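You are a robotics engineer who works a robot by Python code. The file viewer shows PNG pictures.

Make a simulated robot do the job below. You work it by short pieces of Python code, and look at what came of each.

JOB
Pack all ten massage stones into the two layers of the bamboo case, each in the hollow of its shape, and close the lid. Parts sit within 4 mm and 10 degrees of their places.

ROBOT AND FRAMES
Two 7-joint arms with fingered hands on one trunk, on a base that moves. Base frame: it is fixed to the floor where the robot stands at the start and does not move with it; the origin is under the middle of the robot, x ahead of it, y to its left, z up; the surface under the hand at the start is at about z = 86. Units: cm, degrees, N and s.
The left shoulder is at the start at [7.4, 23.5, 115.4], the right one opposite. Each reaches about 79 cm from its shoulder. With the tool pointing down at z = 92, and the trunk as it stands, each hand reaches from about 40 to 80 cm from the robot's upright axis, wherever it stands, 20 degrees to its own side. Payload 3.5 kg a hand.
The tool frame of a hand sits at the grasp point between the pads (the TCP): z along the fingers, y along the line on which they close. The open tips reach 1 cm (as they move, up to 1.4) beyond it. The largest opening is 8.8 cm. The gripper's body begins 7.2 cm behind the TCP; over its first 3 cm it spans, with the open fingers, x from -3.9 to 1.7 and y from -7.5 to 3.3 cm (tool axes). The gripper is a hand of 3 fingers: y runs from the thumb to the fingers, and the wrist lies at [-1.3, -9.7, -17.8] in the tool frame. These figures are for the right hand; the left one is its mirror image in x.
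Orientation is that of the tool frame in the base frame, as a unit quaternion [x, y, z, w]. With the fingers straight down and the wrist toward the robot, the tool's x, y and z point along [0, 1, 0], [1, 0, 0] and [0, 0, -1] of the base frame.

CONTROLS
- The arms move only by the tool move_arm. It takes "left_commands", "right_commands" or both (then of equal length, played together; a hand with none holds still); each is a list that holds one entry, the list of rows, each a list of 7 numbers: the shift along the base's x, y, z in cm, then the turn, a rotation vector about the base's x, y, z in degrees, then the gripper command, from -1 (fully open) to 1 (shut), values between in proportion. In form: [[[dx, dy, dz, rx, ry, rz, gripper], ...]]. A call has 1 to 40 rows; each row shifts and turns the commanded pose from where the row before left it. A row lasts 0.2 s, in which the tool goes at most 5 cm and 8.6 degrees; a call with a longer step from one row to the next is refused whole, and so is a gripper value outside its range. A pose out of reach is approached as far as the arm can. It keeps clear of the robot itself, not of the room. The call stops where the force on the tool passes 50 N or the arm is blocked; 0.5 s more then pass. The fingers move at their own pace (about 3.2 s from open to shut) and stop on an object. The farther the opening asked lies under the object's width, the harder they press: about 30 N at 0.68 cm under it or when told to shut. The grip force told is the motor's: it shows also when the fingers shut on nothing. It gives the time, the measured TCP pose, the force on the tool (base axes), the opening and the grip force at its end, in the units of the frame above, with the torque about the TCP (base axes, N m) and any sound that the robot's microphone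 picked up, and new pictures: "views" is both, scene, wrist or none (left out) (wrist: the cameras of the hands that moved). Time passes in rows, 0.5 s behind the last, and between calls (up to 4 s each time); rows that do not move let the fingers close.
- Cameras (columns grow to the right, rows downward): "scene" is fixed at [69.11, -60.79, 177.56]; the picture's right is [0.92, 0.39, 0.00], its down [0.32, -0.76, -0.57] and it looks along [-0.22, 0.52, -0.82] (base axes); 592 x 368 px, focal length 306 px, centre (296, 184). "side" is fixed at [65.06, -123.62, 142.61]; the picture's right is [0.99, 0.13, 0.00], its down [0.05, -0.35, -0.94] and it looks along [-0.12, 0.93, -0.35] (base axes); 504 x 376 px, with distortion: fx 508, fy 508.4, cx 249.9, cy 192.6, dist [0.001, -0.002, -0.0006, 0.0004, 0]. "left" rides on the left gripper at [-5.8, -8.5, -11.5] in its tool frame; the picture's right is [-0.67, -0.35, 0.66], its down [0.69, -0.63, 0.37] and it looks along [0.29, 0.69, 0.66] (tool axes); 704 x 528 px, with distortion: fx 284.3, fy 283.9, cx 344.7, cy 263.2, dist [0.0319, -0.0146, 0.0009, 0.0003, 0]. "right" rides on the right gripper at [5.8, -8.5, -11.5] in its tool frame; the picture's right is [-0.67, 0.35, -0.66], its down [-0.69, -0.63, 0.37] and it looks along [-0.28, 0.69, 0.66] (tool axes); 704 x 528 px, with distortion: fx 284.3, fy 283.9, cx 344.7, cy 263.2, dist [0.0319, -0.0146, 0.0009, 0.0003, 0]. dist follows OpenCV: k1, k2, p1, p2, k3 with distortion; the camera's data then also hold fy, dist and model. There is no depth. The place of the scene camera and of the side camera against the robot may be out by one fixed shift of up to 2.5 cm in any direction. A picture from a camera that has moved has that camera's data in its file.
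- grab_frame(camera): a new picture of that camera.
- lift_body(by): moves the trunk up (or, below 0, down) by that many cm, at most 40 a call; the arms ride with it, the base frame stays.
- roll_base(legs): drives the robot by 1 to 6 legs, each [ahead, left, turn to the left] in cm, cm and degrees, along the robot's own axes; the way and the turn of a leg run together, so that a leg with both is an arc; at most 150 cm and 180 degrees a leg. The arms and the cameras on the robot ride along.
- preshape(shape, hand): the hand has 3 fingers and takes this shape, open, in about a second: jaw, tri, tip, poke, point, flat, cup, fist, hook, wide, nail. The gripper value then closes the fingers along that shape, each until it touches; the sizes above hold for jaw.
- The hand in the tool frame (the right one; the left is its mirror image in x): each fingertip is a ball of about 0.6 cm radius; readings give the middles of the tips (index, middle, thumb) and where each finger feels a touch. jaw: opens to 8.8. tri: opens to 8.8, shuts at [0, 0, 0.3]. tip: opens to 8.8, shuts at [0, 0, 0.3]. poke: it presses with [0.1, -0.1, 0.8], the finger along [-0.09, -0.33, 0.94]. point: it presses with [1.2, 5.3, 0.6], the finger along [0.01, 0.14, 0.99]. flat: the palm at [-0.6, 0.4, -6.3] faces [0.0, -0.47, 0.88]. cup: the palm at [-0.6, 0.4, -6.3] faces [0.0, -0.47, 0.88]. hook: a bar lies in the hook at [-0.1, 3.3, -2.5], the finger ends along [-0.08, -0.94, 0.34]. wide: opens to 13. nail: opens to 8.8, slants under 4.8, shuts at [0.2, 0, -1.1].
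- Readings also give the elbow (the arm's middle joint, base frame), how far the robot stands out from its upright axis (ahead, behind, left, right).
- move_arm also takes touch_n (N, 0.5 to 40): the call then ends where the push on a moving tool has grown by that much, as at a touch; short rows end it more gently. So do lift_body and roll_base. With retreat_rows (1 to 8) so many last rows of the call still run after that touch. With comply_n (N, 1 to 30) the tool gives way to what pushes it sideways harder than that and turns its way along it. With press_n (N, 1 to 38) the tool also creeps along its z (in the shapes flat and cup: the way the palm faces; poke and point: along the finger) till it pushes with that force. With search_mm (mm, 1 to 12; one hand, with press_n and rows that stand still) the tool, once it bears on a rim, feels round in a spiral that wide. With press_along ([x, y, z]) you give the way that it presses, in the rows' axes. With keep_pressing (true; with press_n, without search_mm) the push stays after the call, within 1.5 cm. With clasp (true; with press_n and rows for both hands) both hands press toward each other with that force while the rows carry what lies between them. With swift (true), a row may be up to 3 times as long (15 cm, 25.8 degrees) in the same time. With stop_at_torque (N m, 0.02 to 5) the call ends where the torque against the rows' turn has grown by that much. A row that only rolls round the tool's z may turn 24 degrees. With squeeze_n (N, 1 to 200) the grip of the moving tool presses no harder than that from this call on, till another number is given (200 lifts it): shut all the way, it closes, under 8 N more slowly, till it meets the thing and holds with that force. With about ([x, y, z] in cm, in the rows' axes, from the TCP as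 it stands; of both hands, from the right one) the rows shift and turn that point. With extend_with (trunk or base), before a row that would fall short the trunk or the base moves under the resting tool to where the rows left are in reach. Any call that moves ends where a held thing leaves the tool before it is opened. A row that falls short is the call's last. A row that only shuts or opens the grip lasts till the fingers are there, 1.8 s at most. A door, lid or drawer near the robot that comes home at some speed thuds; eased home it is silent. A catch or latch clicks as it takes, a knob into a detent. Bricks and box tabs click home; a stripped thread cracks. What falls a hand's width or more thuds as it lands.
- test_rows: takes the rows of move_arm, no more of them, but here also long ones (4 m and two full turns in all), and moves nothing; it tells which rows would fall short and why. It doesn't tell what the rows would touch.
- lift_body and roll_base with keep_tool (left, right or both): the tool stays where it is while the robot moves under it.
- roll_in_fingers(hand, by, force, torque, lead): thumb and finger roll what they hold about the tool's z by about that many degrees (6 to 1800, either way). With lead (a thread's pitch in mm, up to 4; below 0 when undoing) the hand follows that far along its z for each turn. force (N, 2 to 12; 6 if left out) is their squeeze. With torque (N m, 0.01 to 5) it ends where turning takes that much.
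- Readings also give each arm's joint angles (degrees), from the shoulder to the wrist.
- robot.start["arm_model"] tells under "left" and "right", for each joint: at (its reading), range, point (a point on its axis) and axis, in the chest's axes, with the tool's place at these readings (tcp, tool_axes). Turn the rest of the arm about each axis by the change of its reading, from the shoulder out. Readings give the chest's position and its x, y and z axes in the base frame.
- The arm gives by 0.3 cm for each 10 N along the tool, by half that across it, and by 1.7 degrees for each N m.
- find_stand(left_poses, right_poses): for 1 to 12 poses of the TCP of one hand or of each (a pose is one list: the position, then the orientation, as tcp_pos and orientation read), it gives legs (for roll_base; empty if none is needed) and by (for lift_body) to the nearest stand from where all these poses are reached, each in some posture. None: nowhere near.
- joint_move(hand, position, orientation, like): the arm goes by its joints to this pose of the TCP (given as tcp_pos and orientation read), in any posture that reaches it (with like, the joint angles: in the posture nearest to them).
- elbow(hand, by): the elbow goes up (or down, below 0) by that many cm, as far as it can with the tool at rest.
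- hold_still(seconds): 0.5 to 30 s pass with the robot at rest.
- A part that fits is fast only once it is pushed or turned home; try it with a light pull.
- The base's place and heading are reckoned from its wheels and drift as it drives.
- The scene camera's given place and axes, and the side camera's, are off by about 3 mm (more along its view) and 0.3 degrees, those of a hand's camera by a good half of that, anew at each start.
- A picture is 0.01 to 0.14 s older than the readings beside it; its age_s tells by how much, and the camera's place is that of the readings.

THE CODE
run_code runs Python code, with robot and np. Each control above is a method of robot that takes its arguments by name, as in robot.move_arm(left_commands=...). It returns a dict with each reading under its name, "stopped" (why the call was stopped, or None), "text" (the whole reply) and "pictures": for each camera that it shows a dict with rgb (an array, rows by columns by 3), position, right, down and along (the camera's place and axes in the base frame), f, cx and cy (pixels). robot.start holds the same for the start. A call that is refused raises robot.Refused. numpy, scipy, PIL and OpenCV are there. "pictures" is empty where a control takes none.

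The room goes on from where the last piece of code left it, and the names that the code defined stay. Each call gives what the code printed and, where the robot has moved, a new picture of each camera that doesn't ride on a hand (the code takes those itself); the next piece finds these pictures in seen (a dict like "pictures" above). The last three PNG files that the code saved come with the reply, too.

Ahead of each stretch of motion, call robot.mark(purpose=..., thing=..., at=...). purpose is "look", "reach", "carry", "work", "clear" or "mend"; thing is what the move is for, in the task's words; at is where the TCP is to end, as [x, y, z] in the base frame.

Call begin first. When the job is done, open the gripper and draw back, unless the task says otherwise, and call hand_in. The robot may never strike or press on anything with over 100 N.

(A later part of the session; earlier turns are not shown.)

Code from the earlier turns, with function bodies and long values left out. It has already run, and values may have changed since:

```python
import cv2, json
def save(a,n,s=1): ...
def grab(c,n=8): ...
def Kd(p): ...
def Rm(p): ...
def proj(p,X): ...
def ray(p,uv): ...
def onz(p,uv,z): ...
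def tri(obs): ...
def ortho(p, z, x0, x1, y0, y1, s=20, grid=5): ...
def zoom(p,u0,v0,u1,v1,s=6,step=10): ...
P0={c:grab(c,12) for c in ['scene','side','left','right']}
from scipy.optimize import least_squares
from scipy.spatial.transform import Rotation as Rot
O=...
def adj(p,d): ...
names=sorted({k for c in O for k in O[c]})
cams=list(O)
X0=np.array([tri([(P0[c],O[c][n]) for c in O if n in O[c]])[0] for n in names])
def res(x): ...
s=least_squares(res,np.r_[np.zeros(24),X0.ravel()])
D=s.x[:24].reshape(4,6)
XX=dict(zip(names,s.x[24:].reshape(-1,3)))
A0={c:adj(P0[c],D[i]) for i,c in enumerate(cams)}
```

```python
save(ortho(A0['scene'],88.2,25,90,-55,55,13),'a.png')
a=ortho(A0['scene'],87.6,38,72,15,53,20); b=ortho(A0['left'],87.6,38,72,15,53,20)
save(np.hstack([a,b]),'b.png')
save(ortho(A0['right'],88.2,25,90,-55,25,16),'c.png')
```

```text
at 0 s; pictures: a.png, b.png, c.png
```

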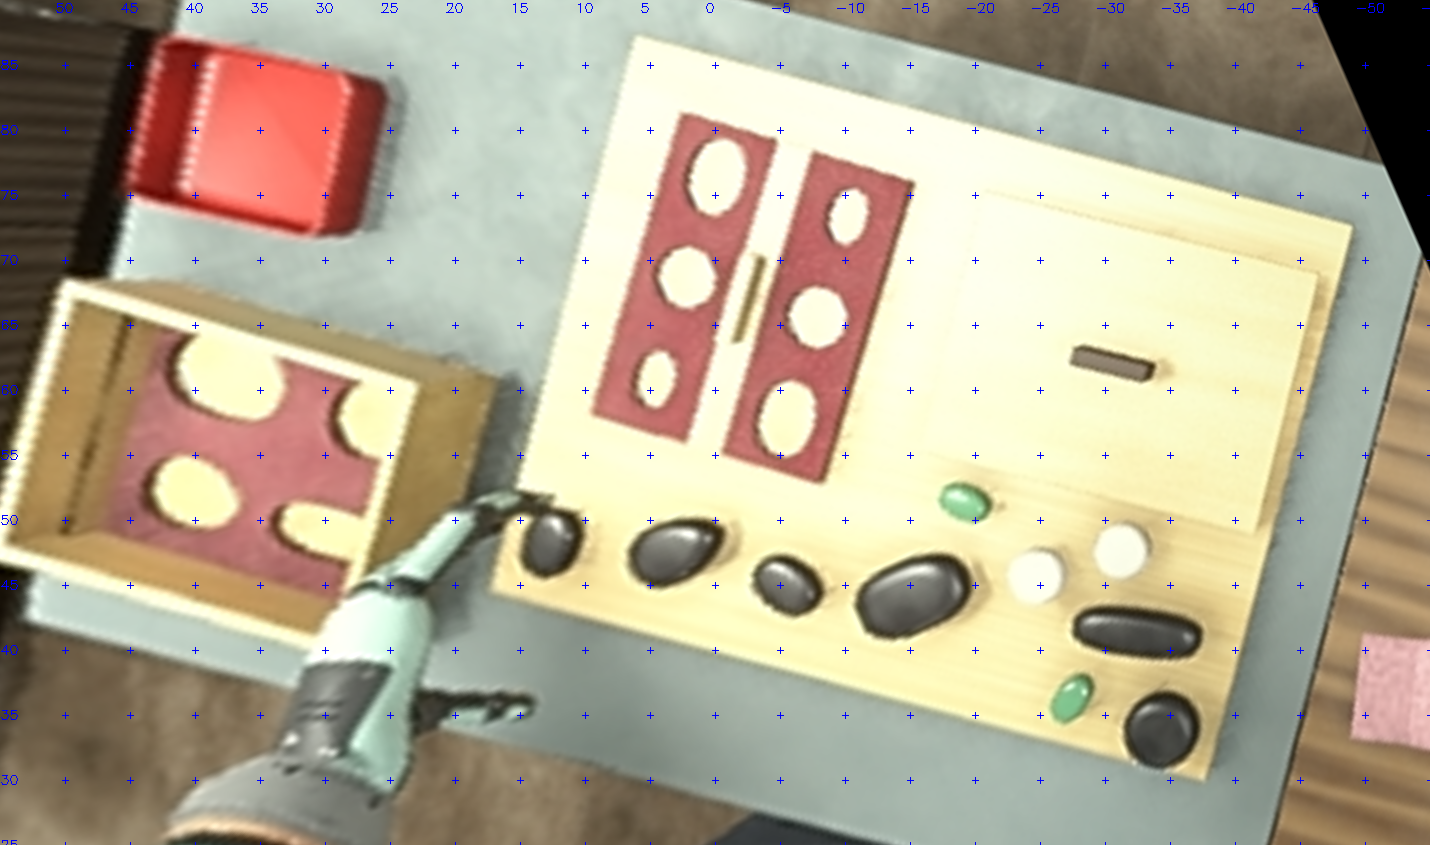

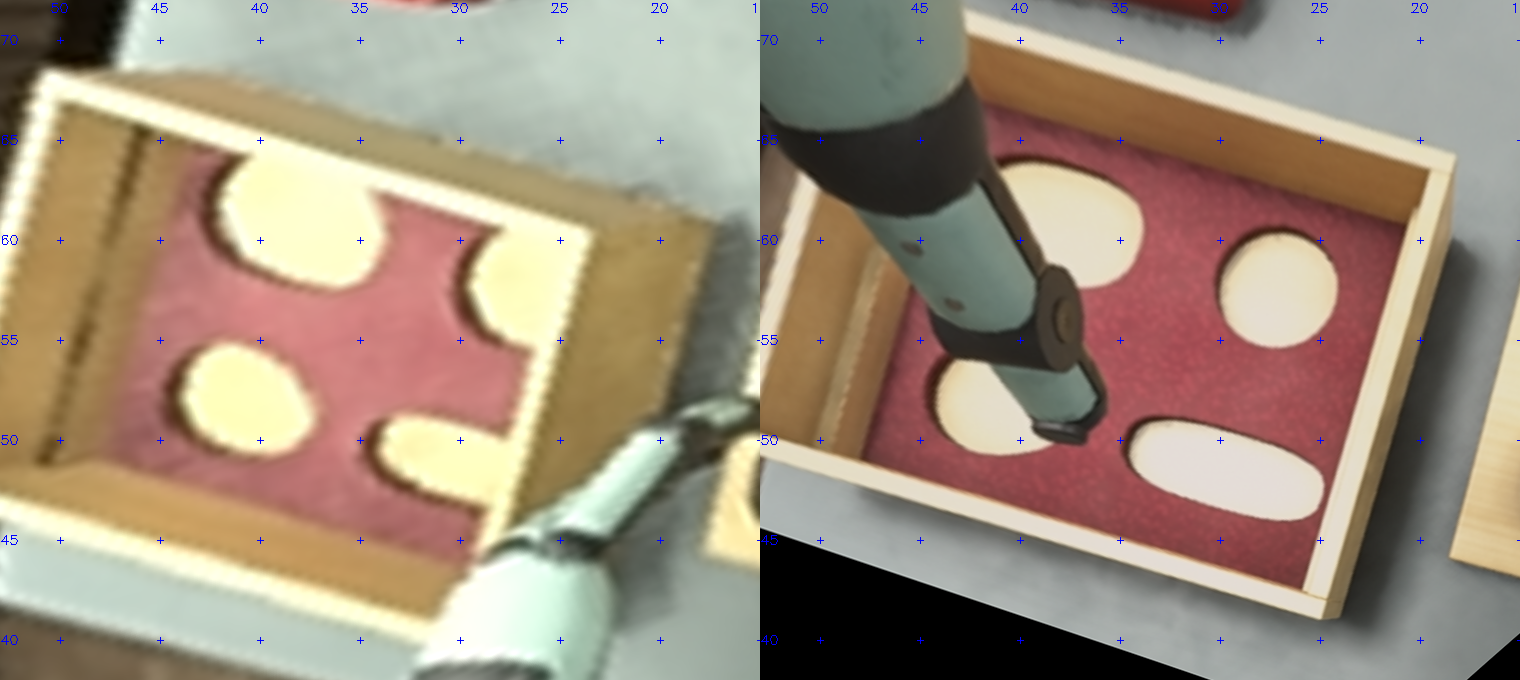

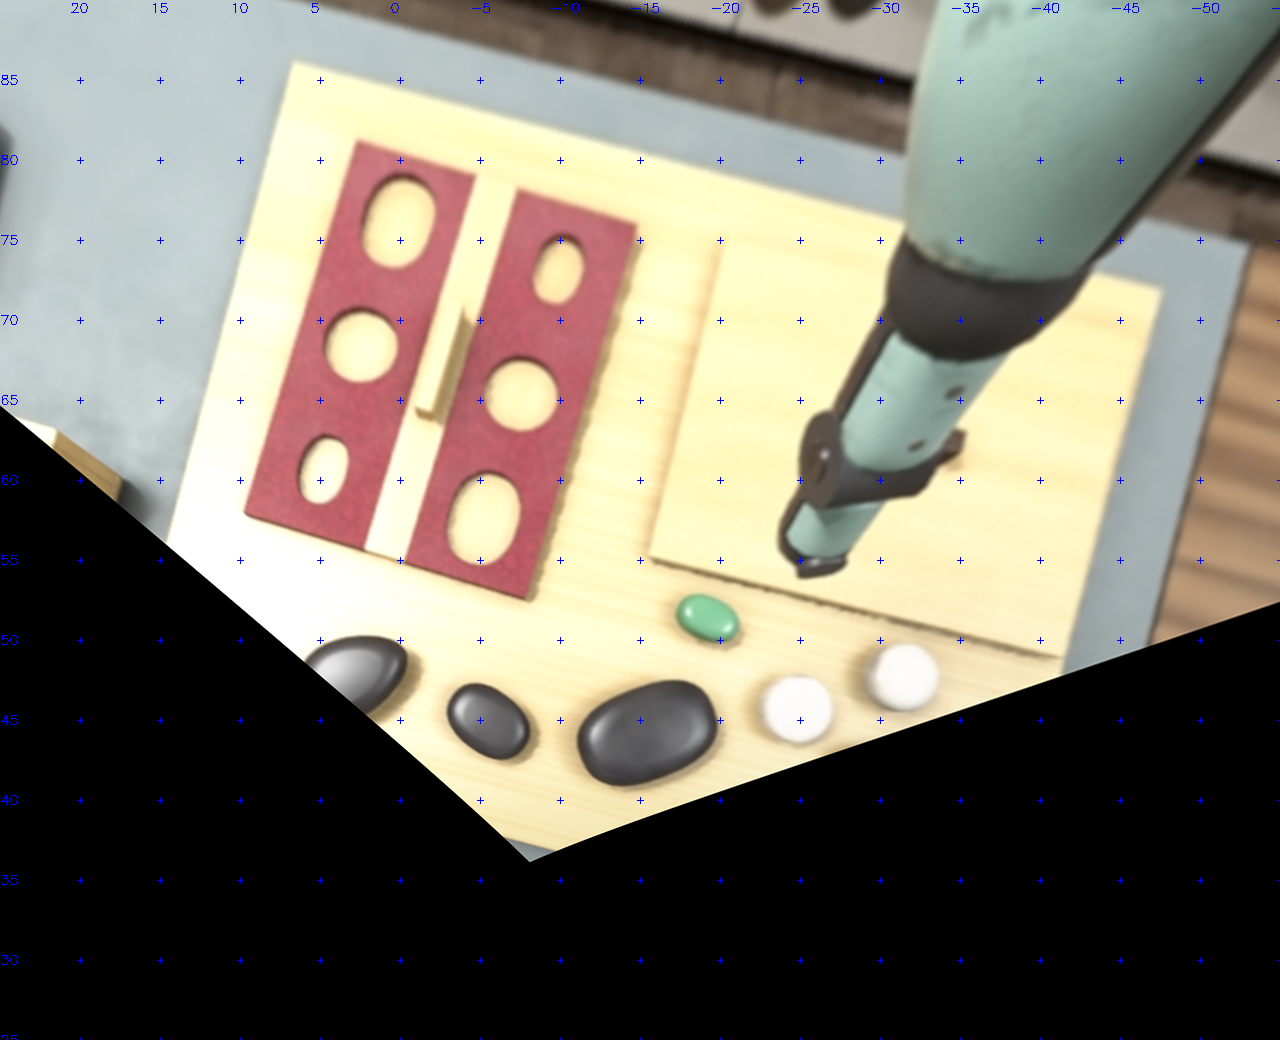

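```python
def plane_view(p,o,ex,ey,x0,x1,y0,y1,s=40,grid=1):
    # picture right = ex, picture down = ey
    xs=x0+(np.arange(int((x1-x0)*s))+0.5)/s; ys=y0+(np.arange(int((y1-y0)*s))+0.5)/s
    Y,X=np.meshgrid(ys,xs,indexing='ij')
    W=np.array(o)+X[...,None]*np.array(ex)+Y[...,None]*np.array(ey)
    uv=proj(p,W).astype(np.float32)
    im=cv2.remap(p['rgb'],uv[...,0],uv[...,1],cv2.INTER_CUBIC)
    if grid:
        for gx in np.arange(np.ceil(x0/grid)*grid,x1,grid):
            cv2.putText(im,'%g'%gx,(int((gx-x0)*s)-6,12),0,0.4,(255,0,0),1)
            for gy in np.arange(np.ceil(y0/grid)*grid,y1,grid):
                cv2.circle(im,(int((gx-x0)*s),int((gy-y0)*s)),1,(255,0,0),-1)
        for gy in np.arange(np.ceil(y0/grid)*grid,y1,grid):
            cv2.putText(im,'%g'%gy,(0,int((gy-y0)*s)+4),0,0.4,(255,0,0),1)
    return im
t=np.array(robot.start['right_tcp_pos'])
save(plane_view(A0['side'],t,[1,0,0],[0,0,-1],-16,9,-22,3,40),'a.png')
save(zoom(P0['side'],0,60,260,376,4,20),'b.png')
save(zoom(P0['scene'],100,0,340,270,4,20),'c.png')
```

```text
at 0 s; pictures: a.png, b.png, c.png
```

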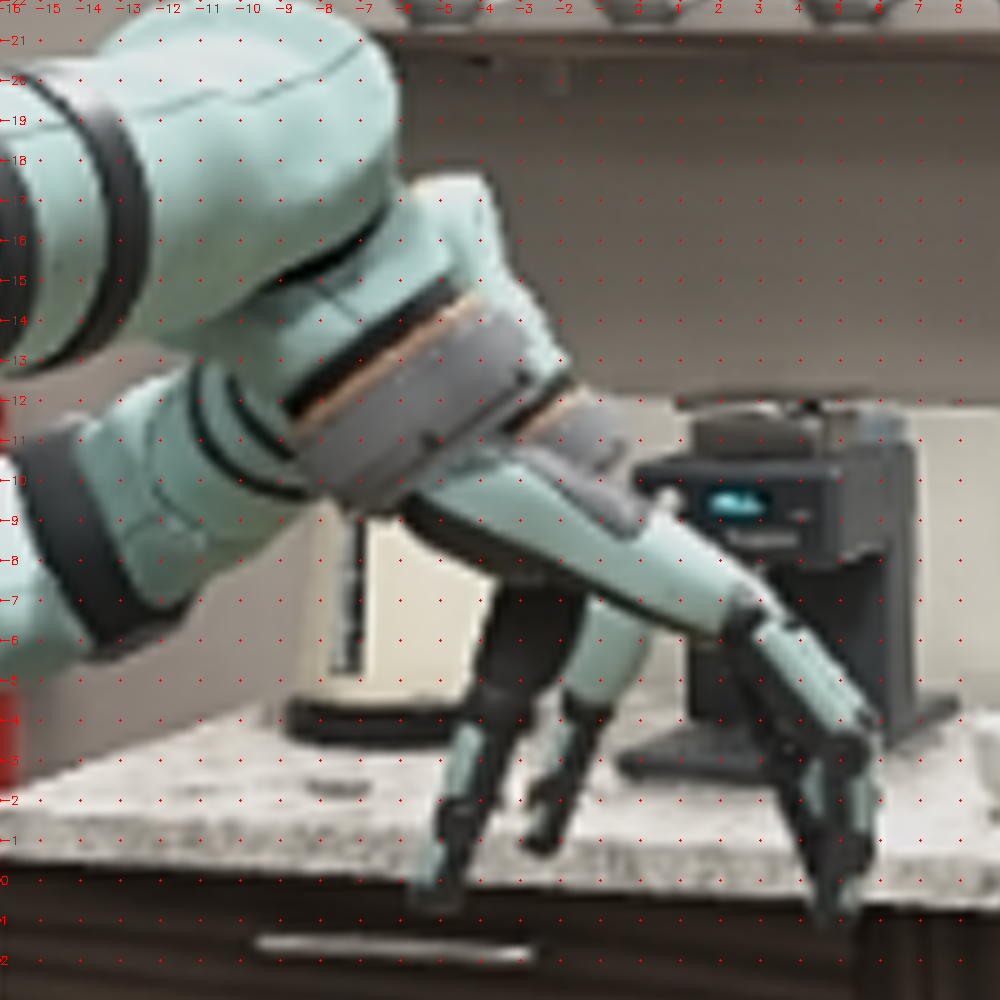

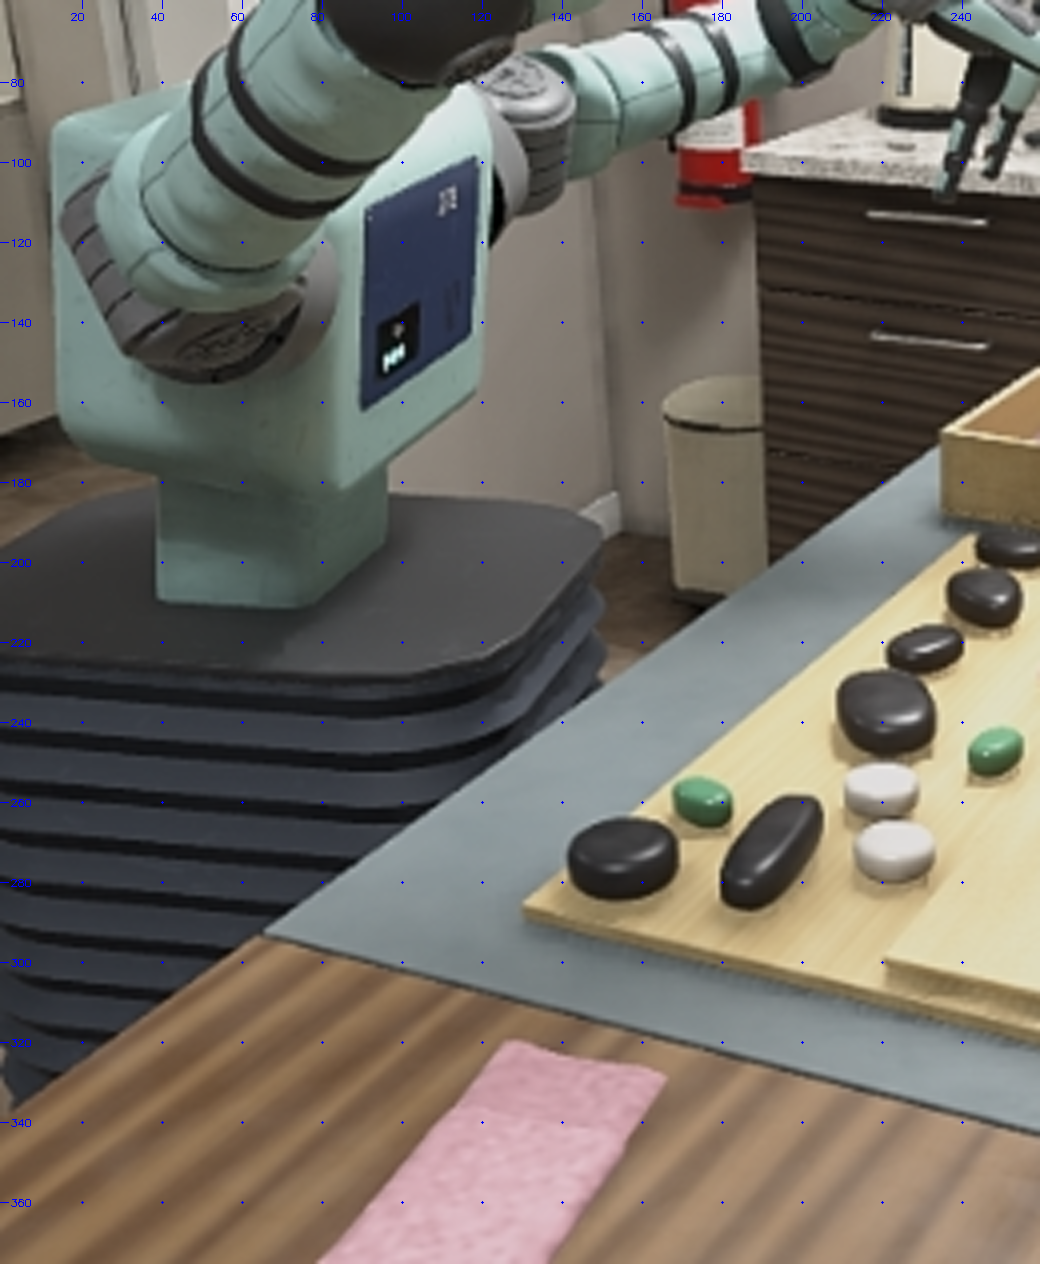

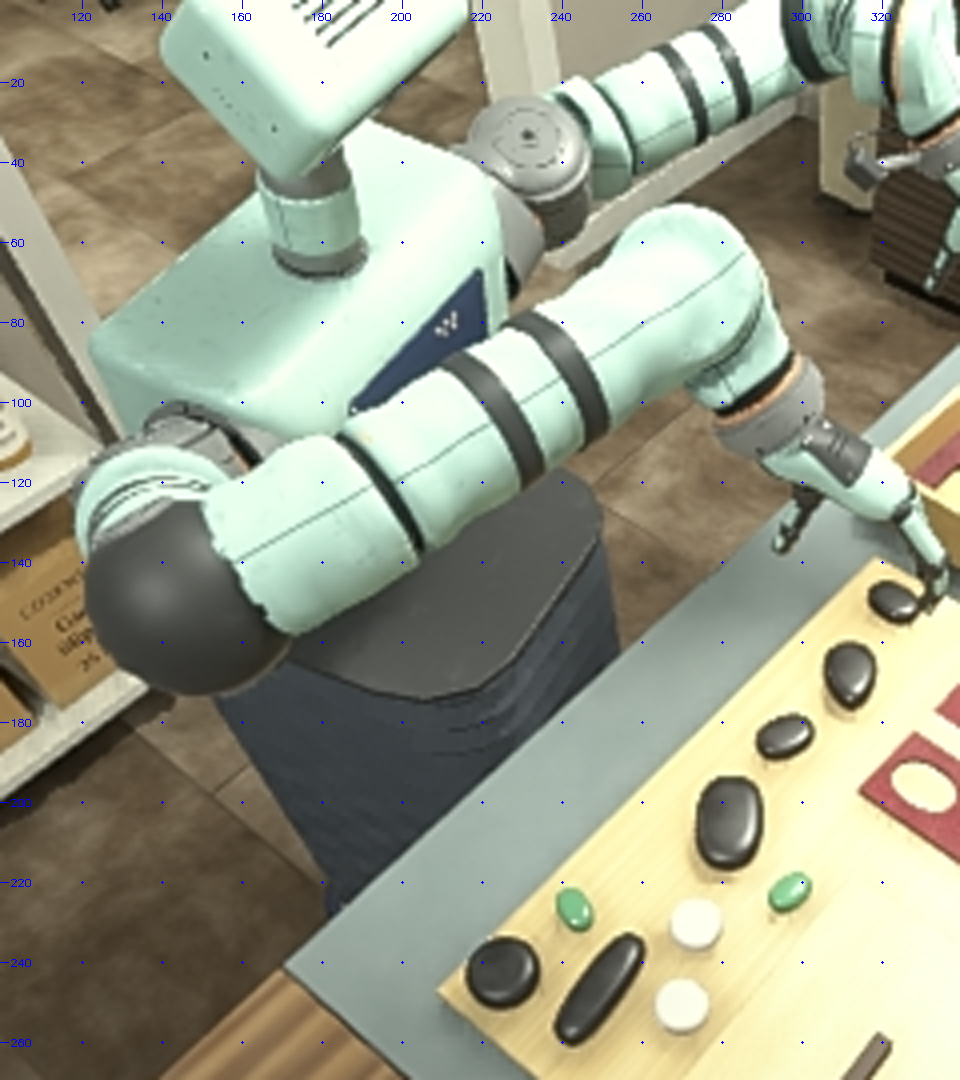

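```python
from scipy.ndimage import map_coordinates, gaussian_filter1d
ZB=86.75
def sp(x,e): return np.sign(x)*np.abs(x)**e
def outline(a,b,n,egg,N=72):
    t=np.linspace(0,2*np.pi,N,endpoint=False)
    r=(np.abs(np.cos(t))**n+np.abs(np.sin(t))**n)**(-1/n)
    x=r*np.cos(t); y=r*np.sin(t)
    return np.c_[a*x,b*y*(1-egg*x)]
def R2(d):
    d=np.radians(d); return np.array([[np.cos(d),-np.sin(d)],[np.sin(d),np.cos(d)]])
def stone_local(s):
    o=outline(s['a'],s['b'],s['n'],s['egg'])
    ph=np.linspace(-np.pi/2*0.9,np.pi/2*0.9,25); m=s['m']
    r=(np.abs(np.cos(ph))**m+np.abs(np.sin(ph))**m)**(-1/m)
    return np.concatenate([np.c_[o*(rr*np.cos(f)),np.full(len(o),s['c']*rr*np.sin(f))] for rr,f in zip(r,ph)])
def stone_pts(s):
    L=stone_local(s)
    return np.c_[L[:,:2]@R2(s['th']).T+[s['x'],s['y']],L[:,2]+s.get('z0',ZB)+s['c']]
ANG=np.linspace(0,2*np.pi,60,endpoint=False); NRM=np.c_[np.cos(ANG),np.sin(ANG)]
def feat(p,kind):
    a=p['rgb'].astype(np.float32)
    if kind=='black': return a[...,0]*0.6+a[...,1]*0.4     # rises outward
    if kind=='green': return a[...,0]*1.6-a[...,1]
    if kind=='white': return (a[...,0]-a[...,2])*2
def hull_samples(uv,N=60):
    h=cv2.convexHull(uv.astype(np.float32)).reshape(-1,2).astype(float)
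    h=np.vstack([h,h[:1]]); d=np.r_[0,np.cumsum(np.linalg.norm(np.diff(h,axis=0),axis=1))]
    t=np.linspace(0,d[-1],N,endpoint=False)
    q=np.c_[np.interp(t,d,h[:,0]),np.interp(t,d,h[:,1])]
    tg=np.roll(q,-1,0)-np.roll(q,1,0); n=np.c_[tg[:,1],-tg[:,0]]; n/=np.linalg.norm(n,axis=1)[:,None]
    n*=np.sign(((q-q.mean(0))*n).sum(1))[:,None]
    return q,n
def find_edges(F,q,n,w,thr=6):
    t=np.arange(-w-1,w+1.01,0.1); out=[];ok=[]
    H,W=F.shape
    for a,b in zip(q,n):
        pts=a+t[:,None]*b
        if pts.min()<1 or pts[:,0].max()>W-2 or pts[:,1].max()>H-2: out.append(a);ok.append(False);continue
        v=map_coordinates(F,[pts[:,1],pts[:,0]],order=1); g=gaussian_filter1d(v,6,order=1,mode='nearest')*10
        i=10+np.argmax(g[10:-10]); out.append(pts[i]); ok.append(g[i]>thr and 10<i<len(t)-11)
    return np.array(out),np.array(ok)
def fit_stone(s,pics,keys,ws=(3,2,1.5),masks=None,prior={}):
    s=dict(s)
    for w in ws:
        E=[]
        for j,p in enumerate(pics):
            uv=proj(p,stone_pts(s))
            if uv.min()<-300 or uv.max()>1200: continue
            sc=max(1,np.ptp(uv,axis=0).mean()/25)
            q,n=hull_samples(uv); e,ok=find_edges(feat(p,s['kind']),q,n,w*sc)
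            if 'mask' in p:
                ii=np.clip(np.round(e).astype(int),0,[p['rgb'].shape[1]-1,p['rgb'].shape[0]-1]); ok&=p['mask'][ii[:,1],ii[:,0]]==0
            if ok.sum()>5: E.append((p,e[ok],n[ok]))
        def f(x):
            t=dict(s); t.update(zip(keys,x))
            if t.get('round'): t['b']=t['a']
            Pt=stone_pts(t)
            return np.concatenate([(proj(p,Pt)@n.T).max(0)-(e*n).sum(1) for p,e,n in E]+[[(t[k]-v[0])/v[1] for k,v in prior.items()]])
        r=least_squares(f,[s[k] for k in keys],loss='soft_l1',f_scale=0.4)
        s.update(zip(keys,r.x))
        if s.get('round'): s['b']=s['a']
    s['rms']=np.median(np.abs(r.fun)); s['ne']=len(r.fun)
    return s
def mk(x,y,th,a,b,c,kind,n=2.3,egg=0,rnd=False): return dict(x=x,y=y,th=th,a=a,b=b,c=c,n=2 if rnd else n,egg=egg,m=3,kind=kind,round=rnd)
S=dict(ov1=mk(48.3,12.7,-10,2.7,2.0,0.9,'black'),egg=mk(47.5,3,-66,3.6,2.5,1.2,'black',2.1,0.15),ov2=mk(45,-5.4,52,2.7,2.0,0.9,'black'),big=mk(44.2,-15.3,-66,4.3,3,1.2,'black',2.6),
 g1=mk(51.4,-19.1,68,2,1.3,0.8,'green'),w1=mk(45.6,-24.7,0,2.1,2.1,0.9,'white',rnd=True),w2=mk(47.6,-31.2,0,2.1,2.1,0.9,'white',rnd=True),long=mk(41.3,-32.4,85,4.9,1.8,1.1,'black',2.6),g2=mk(36.1,-27.3,-30,2,1.3,0.8,'green'),rnd=mk(33.8,-34.3,0,2.8,2.8,1.1,'black',rnd=True))
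def ps(k,s): print(k,' '.join('%s=%.2f'%(j,s[j]) for j in ['x','y','th','a','b','c','n','egg','m','z0','rms','ne'] if j in s))
for k in S:
    keys=['x','y','a','c','m'] if S[k]['round'] else ['x','y','th','a','b','c','n','egg','m']
    S[k]=fit_stone(S[k],list(A0.values()),keys); ps(k,S[k])
def overlay(p,curves,box,s):
    u0,v0,u1,v1=box
    im=cv2.resize(p['rgb'][v0:v1,u0:u1],None,fx=s,fy=s,interpolation=cv2.INTER_CUBIC)
    for c in curves:
        if np.abs(c).max()<3000: cv2.polylines(im,[np.round(((c-[u0,v0]+0.5)*s-0.5)*16).astype(np.int32)],True,(0,120,255),1,cv2.LINE_AA,4)
    return im
def sil(p,s): return hull_samples(proj(p,stone_pts(s)),90)[0]
save(overlay(A0['side'],[sil(A0['side'],s) for s in S.values()],(130,180,280,300),8),'a.png')
save(overlay(A0['right'],[sil(A0['right'],s) for s in S.values()],(0,290,310,528),4),'b.png')
```

```text
ov1 x=48.17 y=12.73 th=-18.13 a=2.73 b=1.96 c=1.30 n=2.33 egg=0.00 m=3.04 rms=0.15 ne=168.00
egg x=47.74 y=2.89 th=-63.78 a=3.58 b=2.44 c=1.37 n=2.03 egg=0.23 m=3.14 rms=0.19 ne=152.00
ov2 x=44.91 y=-5.53 th=53.12 a=2.78 b=1.98 c=1.17 n=2.30 egg=0.01 m=2.52 rms=0.11 ne=180.00
big x=44.17 y=-15.43 th=-69.04 a=4.37 b=2.88 c=1.43 n=2.51 egg=0.00 m=3.03 rms=0.12 ne=171.00
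g1 x=51.35 y=-19.30 th=63.84 a=1.98 b=1.26 c=1.19 n=2.32 egg=-0.02 m=2.66 rms=0.20 ne=180.00
w1 x=45.66 y=-24.85 th=0.00 a=2.12 b=2.12 c=1.22 n=2.00 egg=0.00 m=2.56 rms=0.38 ne=172.00
w2 x=47.63 y=-31.44 th=0.00 a=2.12 b=2.12 c=1.20 n=2.00 egg=0.00 m=2.87 rms=0.30 ne=180.00
long x=41.29 y=-32.51 th=81.76 a=4.89 b=1.70 c=1.33 n=2.88 egg=0.01 m=4.05 rms=0.14 ne=120.00
g2 x=36.10 y=-27.34 th=-32.43 a=1.86 b=1.26 c=0.99 n=2.33 egg=0.02 m=4.20 rms=0.10 ne=120.00
rnd x=33.78 y=-34.37 th=0.00 a=2.83 b=2.83 c=1.30 n=2.00 egg=0.00 m=4.09 rms=0.10 ne=120.00
at 0 s; pictures: a.png, b.png
```

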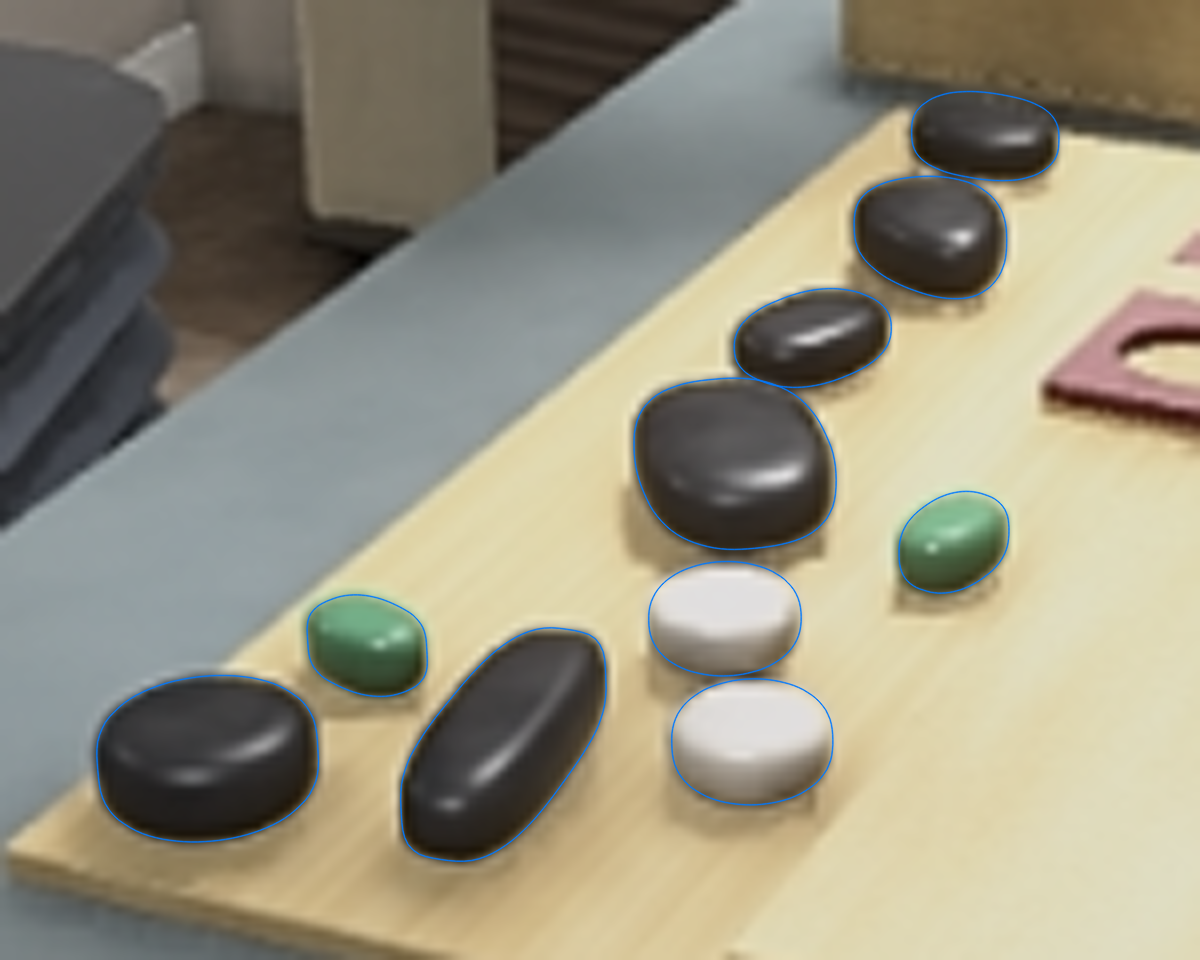

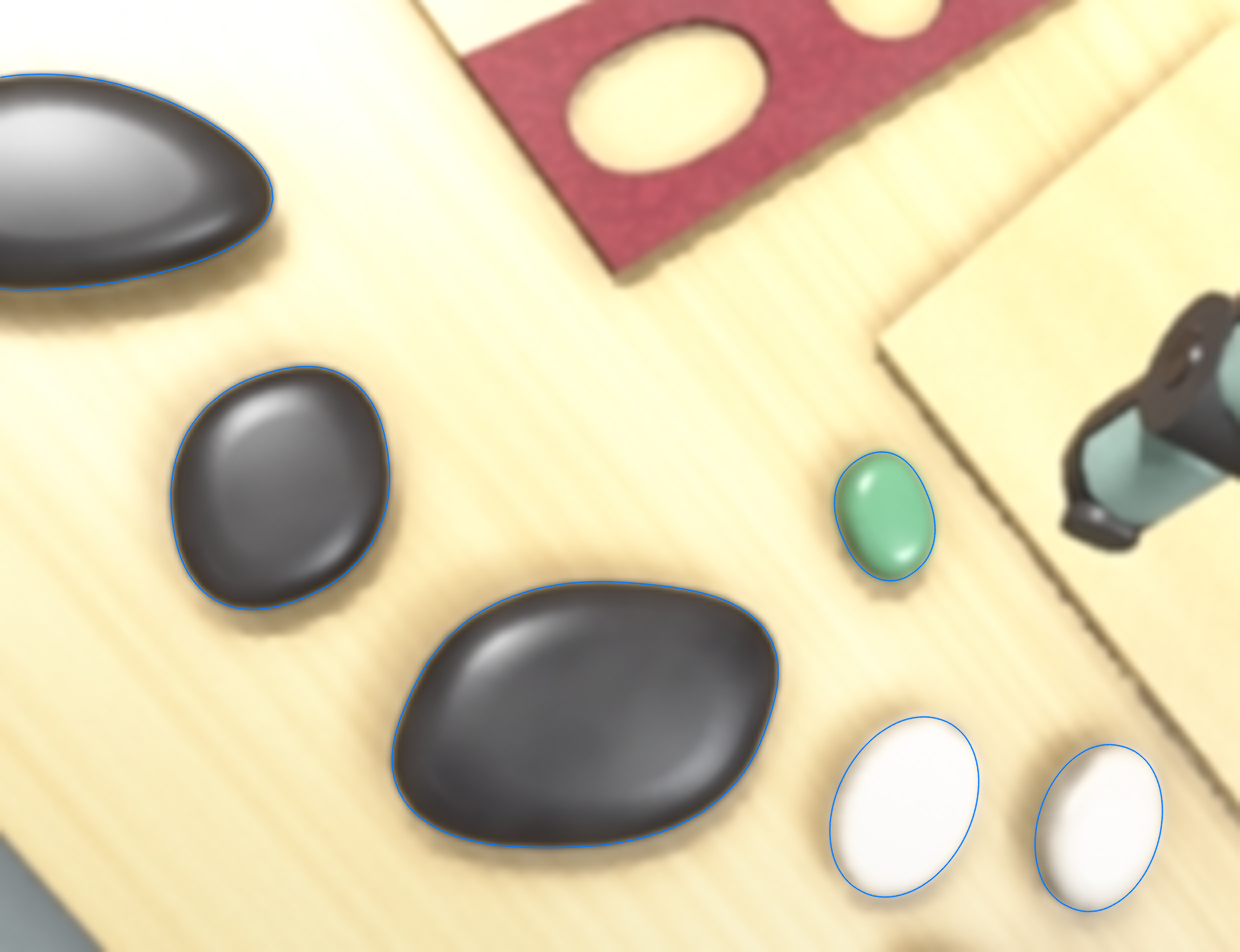

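```python
def hol_pts(h,z):
    o=outline(h['a'],h['b'],h['n'],h['egg'],120)@R2(h['th']).T+[h['x'],h['y']]
    return np.c_[o,np.full(len(o),z)]
def fit_hollow(h,pics,keys,ws=(3,2,1.5),prior={}):
    h=dict(h)
    for w in ws:
        E=[]
        for p in pics:
            a=proj(p,hol_pts(h,h['z'])); b=proj(p,hol_pts(h,h['z']-h['d']))
            if a.min()<-300 or a.max()>1200: continue
            ar,it=cv2.intersectConvexConvex(cv2.convexHull(a.astype(np.float32)),cv2.convexHull(b.astype(np.float32)))
            if it is None: continue
            uv=it.reshape(-1,2); sc=max(1,np.ptp(uv,axis=0).mean()/30)
            q,n=hull_samples(uv); rgb=p['rgb'].astype(np.float32)
            e,ok=find_edges(-rgb[...,1],q,n,w*sc,12)
            H,W=rgb.shape[:2]
            def col(x):
                ii=np.clip(np.round(x).astype(int),0,[W-1,H-1]); return rgb[ii[:,1],ii[:,0]]
            gap=np.maximum((a@n.T).max(0)-(e*n).sum(1),0)
            co=col(e+n*(gap[:,None]+2.5)); ci=col(e-n*2.5)
            ok&=(co[:,0]>co[:,1]*1.2)&(co[:,2]>co[:,1]*0.88)&(ci[:,1]>120)
            if ok.sum()>5: E.append((p,e[ok],n[ok]))
        def f(x):
            t=dict(h); t.update(zip(keys,x))
            if t.get('round'): t['b']=t['a']
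            out=[]
            for p,e,n in E:
                ds=[]
                for z in (t['z'],t['z']-t['d']):
                    c=proj(p,hol_pts(t,z)); tg=np.roll(c,-1,0)-c; nn=np.c_[tg[:,1],-tg[:,0]]; nn/=np.linalg.norm(nn,axis=1)[:,None]
                    nn*=np.sign(((c-c.mean(0))*nn).sum(1))[:,None]
                    ds.append((e@nn.T-(c*nn).sum(1)).max(1))
                out.append(np.maximum(*ds))
            return np.concatenate(out+[[(t[k]-v[0])/v[1] for k,v in prior.items()]])
        r=least_squares(f,[h[k] for k in keys],loss='soft_l1',f_scale=0.4); h.update(zip(keys,r.x))
        if h.get('round'): h['b']=h['a']
    h['rms']=np.median(np.abs(r.fun)); h['ne']=len(r.fun); return h
def mh(x,y,th,a,b,z,n=2.3,egg=0,rnd=False): return dict(x=x,y=y,th=th,a=a,b=b,z=z,d=0.7,n=2 if rnd else n,egg=egg,round=rnd)
HC=dict(big=mh(61,38.3,-106.3,4.6,3.1,87.6,2.5),rnd=mh(57.6,27.2,0,3,3,87.6,rnd=True),egg=mh(52,41,-106.3,3.7,2.6,87.6,2,0.22),long=mh(48.6,29.8,-106.3,5.1,2,87.6,2.8))
HT=dict(oF=mh(76.3,0.1,-17,2.95,2.2,87.95),wL=mh(68.5,2.45,0,2.3,2.3,87.95,rnd=True),gN=mh(60.7,4.85,-17,2.2,1.5,87.95),gF=mh(73.3,-9.9,-17,2.2,1.5,87.95),wR=mh(65.5,-7.6,0,2.3,2.3,87.95,rnd=True),oN=mh(57.7,-5.3,-17,2.95,2.2,87.95))
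def ph(k,s): print(k,' '.join('%s=%.2f'%(j,s[j]) for j in ['x','y','th','a','b','z','d','n','egg','rms','ne'] if j in s))
for HH in (HC,HT):
  for k in HH:
    keys=['x','y','a','z','d'] if HH[k]['round'] else ['x','y','th','a','b','n','z','d']+(['egg'] if k=='egg' else [])
    HH[k]=fit_hollow(HH[k],list(A0.values()),keys); ph(k,HH[k])
# ledge, table edge, pedestal
print('table edge',onz(A0['scene'],[(171,241),(343,83.5)],86), onz(A0['side'],[(65.5,292.5)],86))
for z in (84,88,92): print(z,onz(A0['scene'],[(207,174),(220,171),(249,133),(248,123),(173,162)],z)[:,:2].round(1).tolist(),onz(A0['side'],[(100,228),(122,223),(150,195),(140,187),(40,226)],z)[:,:2].round(1).tolist())
uC=np.array([0.280,0.960,0]); wC=np.array([0.960,-0.280,0]); cC=np.array([54.77,34.16,0])
save(np.vstack([plane_view(A0[c],cC+uC*12.55,wC,[0,0,-1],-11,11,-95,-85,40) for c in ('scene','side','left')]),'a.png')
```

```text
big x=60.99 y=38.45 th=-106.57 a=4.65 b=3.11 z=87.60 d=0.95 n=2.42 egg=0.00 rms=0.08 ne=77.00
rnd x=57.66 y=27.17 th=0.00 a=3.05 b=3.05 z=87.60 d=0.82 n=2.00 egg=0.00 rms=0.08 ne=85.00
egg x=51.91 y=40.80 th=-101.51 a=3.98 b=2.76 z=88.03 d=1.31 n=2.04 egg=0.13 rms=0.10 ne=92.00
long x=48.58 y=29.83 th=-106.24 a=5.12 b=1.95 z=87.48 d=0.73 n=2.79 egg=0.00 rms=0.09 ne=93.00
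oF x=76.47 y=0.14 th=-16.58 a=2.98 b=2.15 z=87.88 d=0.60 n=2.27 egg=0.00 rms=0.09 ne=217.00
wL x=68.65 y=2.51 th=0.00 a=2.29 b=2.29 z=87.80 d=0.51 n=2.00 egg=0.00 rms=0.11 ne=194.00
gN x=60.81 y=4.90 th=-17.05 a=2.16 b=1.45 z=87.81 d=0.52 n=2.23 egg=0.00 rms=0.09 ne=208.00
gF x=73.39 y=-9.98 th=-18.23 a=2.18 b=1.46 z=87.88 d=0.62 n=2.25 egg=0.00 rms=0.10 ne=219.00
wR x=65.56 y=-7.59 th=0.00 a=2.32 b=2.32 z=87.87 d=0.62 n=2.00 egg=0.00 rms=0.11 ne=237.00
oN x=57.72 y=-5.24 th=-17.80 a=2.96 b=2.17 z=87.83 d=0.59 n=2.23 egg=0.00 rms=0.11 ne=199.00
table edge [[ 16.9  -40.1   86.  ]
 [ 41.99  55.57  86.  ]] [[ 16.75 -40.55  86.  ]]
84 [[11.7, -12.1], [15.4, -9.0], [16.1, 12.5], [12.9, 17.4], [-3.4, -12.5]] [[9.1, -5.8], [13.8, -1.9], [14.7, 19.9], [9.2, 26.5], [-7.5, -6.9]]
88 [[14.2, -14.3], [17.7, -11.3], [18.4, 9.3], [15.4, 14.0], [-0.2, -14.6]] [[13.0, -14.1], [17.4, -10.4], [18.2, 9.9], [13.1, 16.0], [-2.4, -15.0]]
92 [[16.7, -16.4], [20.1, -13.5], [20.7, 6.2], [17.8, 10.7], [2.9, -16.7]] [[17.0, -22.3], [21.0, -18.9], [21.8, -0.1], [17.0, 5.6], [2.6, -23.1]]
at 0 s; pictures: a.png
```

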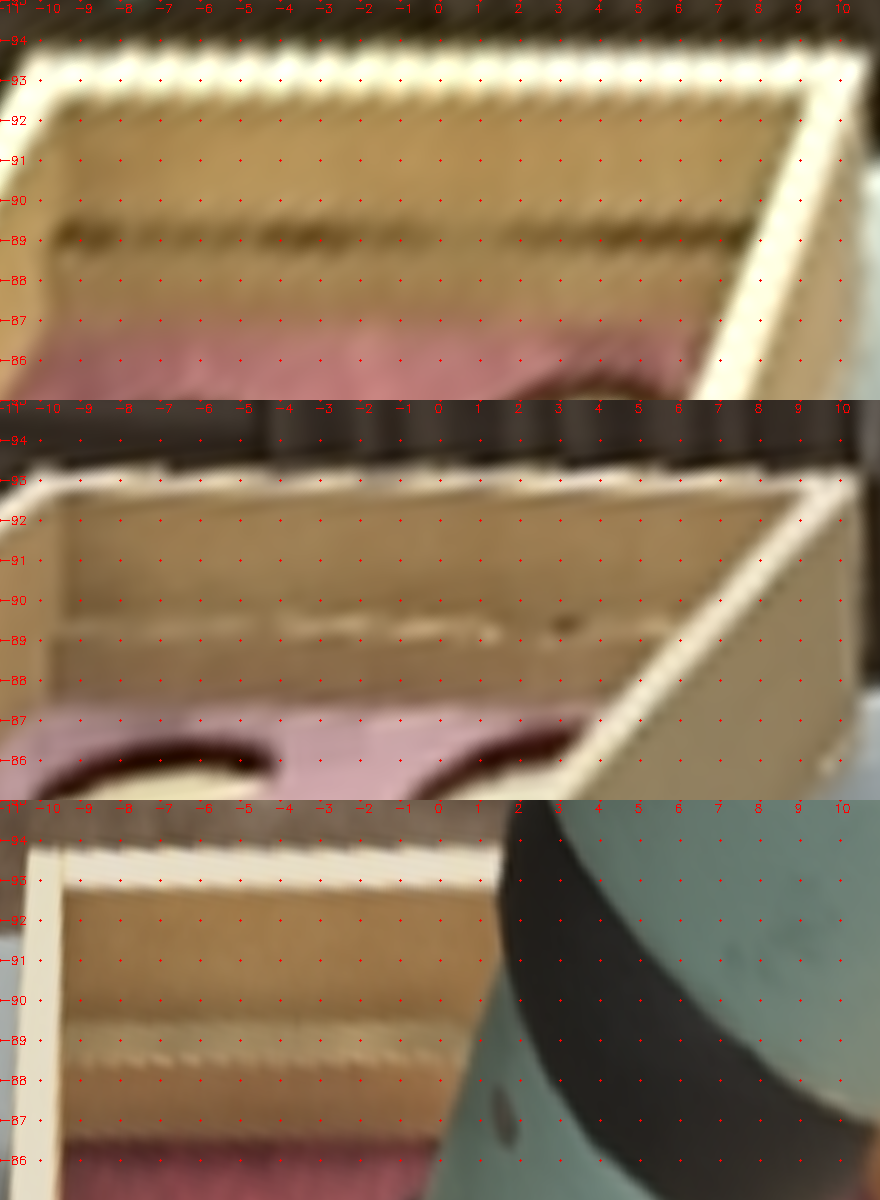

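```python
AM=robot.start['arm_model']
def fk(side,q):
    m=AM[side]; R=np.eye(3); t=np.zeros(3); pts=[]
    for i in range(7):
        p=np.array(m['point'][i]); a=np.array(m['axis'][i]); a=a/np.linalg.norm(a)
        pts.append(R@p+t)
        Ri=Rot.from_rotvec(a*np.radians(q[i]-m['at'][i])).as_matrix()
        t=R@(p-Ri@p)+t; R=R@Ri
    return R@np.array(m['tcp'])+t,R@np.array(m['tool_axes']).T,np.array(pts)
CP=np.array(robot.start['chest position']); CA=np.array(robot.start['chest axes']).T
p,Rr,pts=fk('left',AM['left']['at']); print(CA@p+CP,CA@Rr,CA@pts[3]+CP)
def Rtool(psi):
    c,s=np.cos(np.radians(psi)),np.sin(np.radians(psi))
    return np.array([[-s,c,0],[c,s,0],[0,0,-1.]]).T
def Rz(d): return Rot.from_euler('z',d,degrees=True).as_matrix()
def ik(side,pos,R,stand,q0=None):
    B=Rz(stand[2]); b0=np.array([-0.46,-0.6,0]); cp=B@(CP-b0)+b0+[stand[0],stand[1],stand[3]]; ca=B@CA
    pl=ca.T@(np.array(pos)-cp); Rl=ca.T@R; rg=np.array(AM[side]['range'])
    q0=np.array(AM[side]['at'] if q0 is None else q0)
    def f(q):
        p,Rr,_=fk(side,q); return np.r_[p-pl,Rot.from_matrix(Rr@Rl.T).as_rotvec()*30,(q-q0)*0.0015]
    s=least_squares(f,np.clip(q0,rg[:,0]+3.1,rg[:,1]-3.1),bounds=(rg[:,0]+3,rg[:,1]-3),max_nfev=60)
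    return s.x,np.linalg.norm(s.fun[:6]),ca@fk(side,s.x)[2][3]+cp
tasks=[('ov1',48.2,12.7,88.5,-18),('oF',76.5,0.1,89,-17),('ov2',44.9,-5.5,88.5,-37),('oN',57.7,-5.2,89,-107),('g1',51.4,-19.3,88.5,-26),('gN',60.8,4.9,89,-107),('w1',45.7,-24.9,88.5,-20),('wL',68.6,2.5,89,-20),('w2',47.6,-31.4,88.5,-80),('wR',65.6,-7.6,89,-40),('g2',36.1,-27.3,88.5,-32),('gF',73.4,-10,89,-17),
('rnd',33.8,-34.4,88.7,-90),('Hr',57.7,27.2,88.7,-100),('long',41.3,-32.5,88.7,-8),('Hl',48.6,29.8,88.7,-16),('big',44.2,-15.4,88.7,-54),('Hb',61,38.4,88.7,-91),('egg',47.7,2.9,88.7,26),('He',52,41,88.7,-16),('tray',67.1,-2.5,89,-107),('Ht',54.8,34.2,92,-16),('lid',62,-30.7,89.5,-13),('Hlid',54.8,34.2,95,-16)]
for st in [(0,0,-28,0),(-0.5,-2,-28,0)]:
    print(st); q=None
    for n,x,y,z,psi in tasks:
        q,e,el=ik('left',(x,y,z),Rtool(psi),st,None); print(n,q.round(0),round(e,2),el.round(0))
def quat(psi): return Rot.from_matrix(Rtool(psi)).as_quat().tolist()
sel=[t for t in tasks if t[0] in('oF','gF','w2','rnd','long','Hb','Hl','egg','tray','lid','Hlid','He')]
print(robot.find_stand(left_poses=[[x,y,z]+quat(psi) for n,x,y,z,psi in sel])['text'])
```

```text
[ 49.59  25.47 113.55] [[-0.  1.  0.]
 [ 1.  0. -0.]
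 [-0.  0. -1.]] [ 24.16  48.22 120.47]
(0, 0, -28, 0)
ov1 [ -5.  71.   0. 141.  64. -90.  85.] 0.32 [ 30.  44. 104.]
oF [ 66.  57. -53.  67.  74. -67.  57.] 0.0 [ 47.  24. 109.]
ov2 [ 50.  63. -54. 136.  65. -98. 101.] 0.0 [ 44.  29. 105.]
oN [  46.   46.  -20.   85.  116. -102.  -20.] 0.0 [ 43.  24. 100.]
g1 [  69.   39.  -62.  103.   67. -102.  108.] 0.0 [ 46.  15. 105.]
gN [  40.   57.  -15.   81.  127. -104.  -31.] 0.01 [ 42.  30. 102.]
w1 [  76.   27.  -68.   98.   72. -114.  127.] 0.0 [ 45.   7. 106.]
wL [ 54.  69. -48.  94.  71. -71.  70.] 0.0 [ 44.  31. 109.]
w2 [ 74.  25. -58.  77.  79. -69.  30.] 0.0 [ 44.   7. 105.]
wR [ 60.  57. -50.  90.  74. -69.  52.] 0.0 [ 46.  25. 107.]
g2 [  77.   19.  -71.  104.   73. -118.  130.] 0.0 [ 43.   4. 105.]
gF [ 73.  46. -58.  64.  69. -72.  69.] 0.0 [ 47.  17. 109.]
rnd [ 75.  16. -63.  89.  74. -74.  43.] 0.0 [ 42.   3. 104.]
Hr [   8.   65.   19.   81.  139. -120.  -39.] 0.01 [ 33.  41. 102.]
long [  86.    8.  -73.   76.   80. -119.  143.] 0.0 [ 40.  -2. 108.]
Hl [  80.  134. -118.  133.   42.  -23.   71.] 0.0 [ 22.  45. 126.]
big [ 60.  48. -58. 122.  66. -90.  82.] 0.0 [ 46.  21. 104.]
Hb [  19.   62.   34.   52.  134. -143.  -40.] 0.01 [ 36.  38. 102.]
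egg [ 116.   64. -127.  129.   90.  -87.  169.] 3.42 [ 46.  21. 127.]
He [ 39. 129. -94. 110.  49.  13.  54.] 0.0 [ 26.  42. 130.]
tray [  60.   45.  -23.   53.  121. -105.  -39.] 0.0 [ 46.  20. 104.]
Ht [ 25. 132. -70. 117.  64.   2.  55.] 0.0 [ 28.  40. 132.]
lid [ 89.  13. -70.  41.  69. -80.  91.] 0.0 [ 42.  -1. 110.]
Hlid [ 16. 138. -63. 118.  50.   8.  71.] 0.0 [ 28.  37. 135.]
(-0.5, -2, -28, 0)
ov1 [ -2. 106. -18. 141.  49. -59. 105.] 0.01 [ 33.  40. 121.]
oF [ 64.  59. -52.  66.  75. -65.  54.] 0.0 [ 46.  23. 109.]
ov2 [ 47.  67. -52. 138.  64. -94.  98.] 0.0 [ 42.  30. 106.]
oN [ 46.  50. -21.  85. 119. -99. -23.] 0.0 [ 42.  24. 101.]
g1 [  67.   43.  -61.  106.   67. -101.  107.] 0.0 [ 46.  15. 105.]
gN [  38.   54.   -8.   80.  127. -112.  -30.] 0.0 [ 41.  28. 101.]
w1 [  74.   30.  -67.  102.   72. -114.  127.] 0.0 [ 45.   7. 106.]
wL [ 52.  71. -47.  93.  72. -69.  67.] 0.0 [ 43.  30. 109.]
w2 [ 72.  28. -57.  82.  79. -70.  30.] 0.0 [ 44.   7. 104.]
wR [ 58.  60. -48.  90.  76. -68.  50.] 0.0 [ 45.  25. 107.]
g2 [  75.   22.  -71.  109.   73. -119.  131.] 0.0 [ 43.   4. 105.]
gF [ 71.  48. -57.  66.  70. -71.  68.] 0.0 [ 47.  17. 109.]
rnd [ 73.  20. -63.  93.  74. -75.  43.] 0.0 [ 42.   3. 104.]
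Hr [  10.   63.   22.   77.  140. -128.  -38.] 0.0 [ 32.  38. 101.]
long [  85.   12.  -73.   82.   81. -122.  145.] 0.0 [ 41.  -3. 108.]
Hl [  81.  135. -119.  129.   50.  -19.   60.] 0.0 [ 21.  43. 126.]
big [ 57.  52. -56. 124.  66. -88.  80.] 0.0 [ 45.  21. 104.]
Hb [  20.   68.   25.   43.  136. -137.  -50.] 0.0 [ 36.  37. 105.]
egg [  72.   76.  -79.  134.   90. -118.  169.] 2.69 [ 44.  29. 115.]
He [ 36. 128. -93. 106.  44.  17.  58.] 0.0 [ 27.  40. 130.]
tray [  59.   44.  -18.   52.  120. -110.  -39.] 0.0 [ 45.  18. 104.]
Ht [ 20. 132. -68. 113.  50.   8.  66.] 0.0 [ 28.  37. 132.]
lid [ 86.  18. -68.  49.  68. -83.  93.] 0.0 [ 43.  -1. 110.]
Hlid [ 15. 137. -64. 114.  43.  13.  75.] 0.0 [ 27.  35. 135.]
legs: [[0.0, 0.0, -30.0]]
by: -20.0
at 0 s; pictures: scene, side
```

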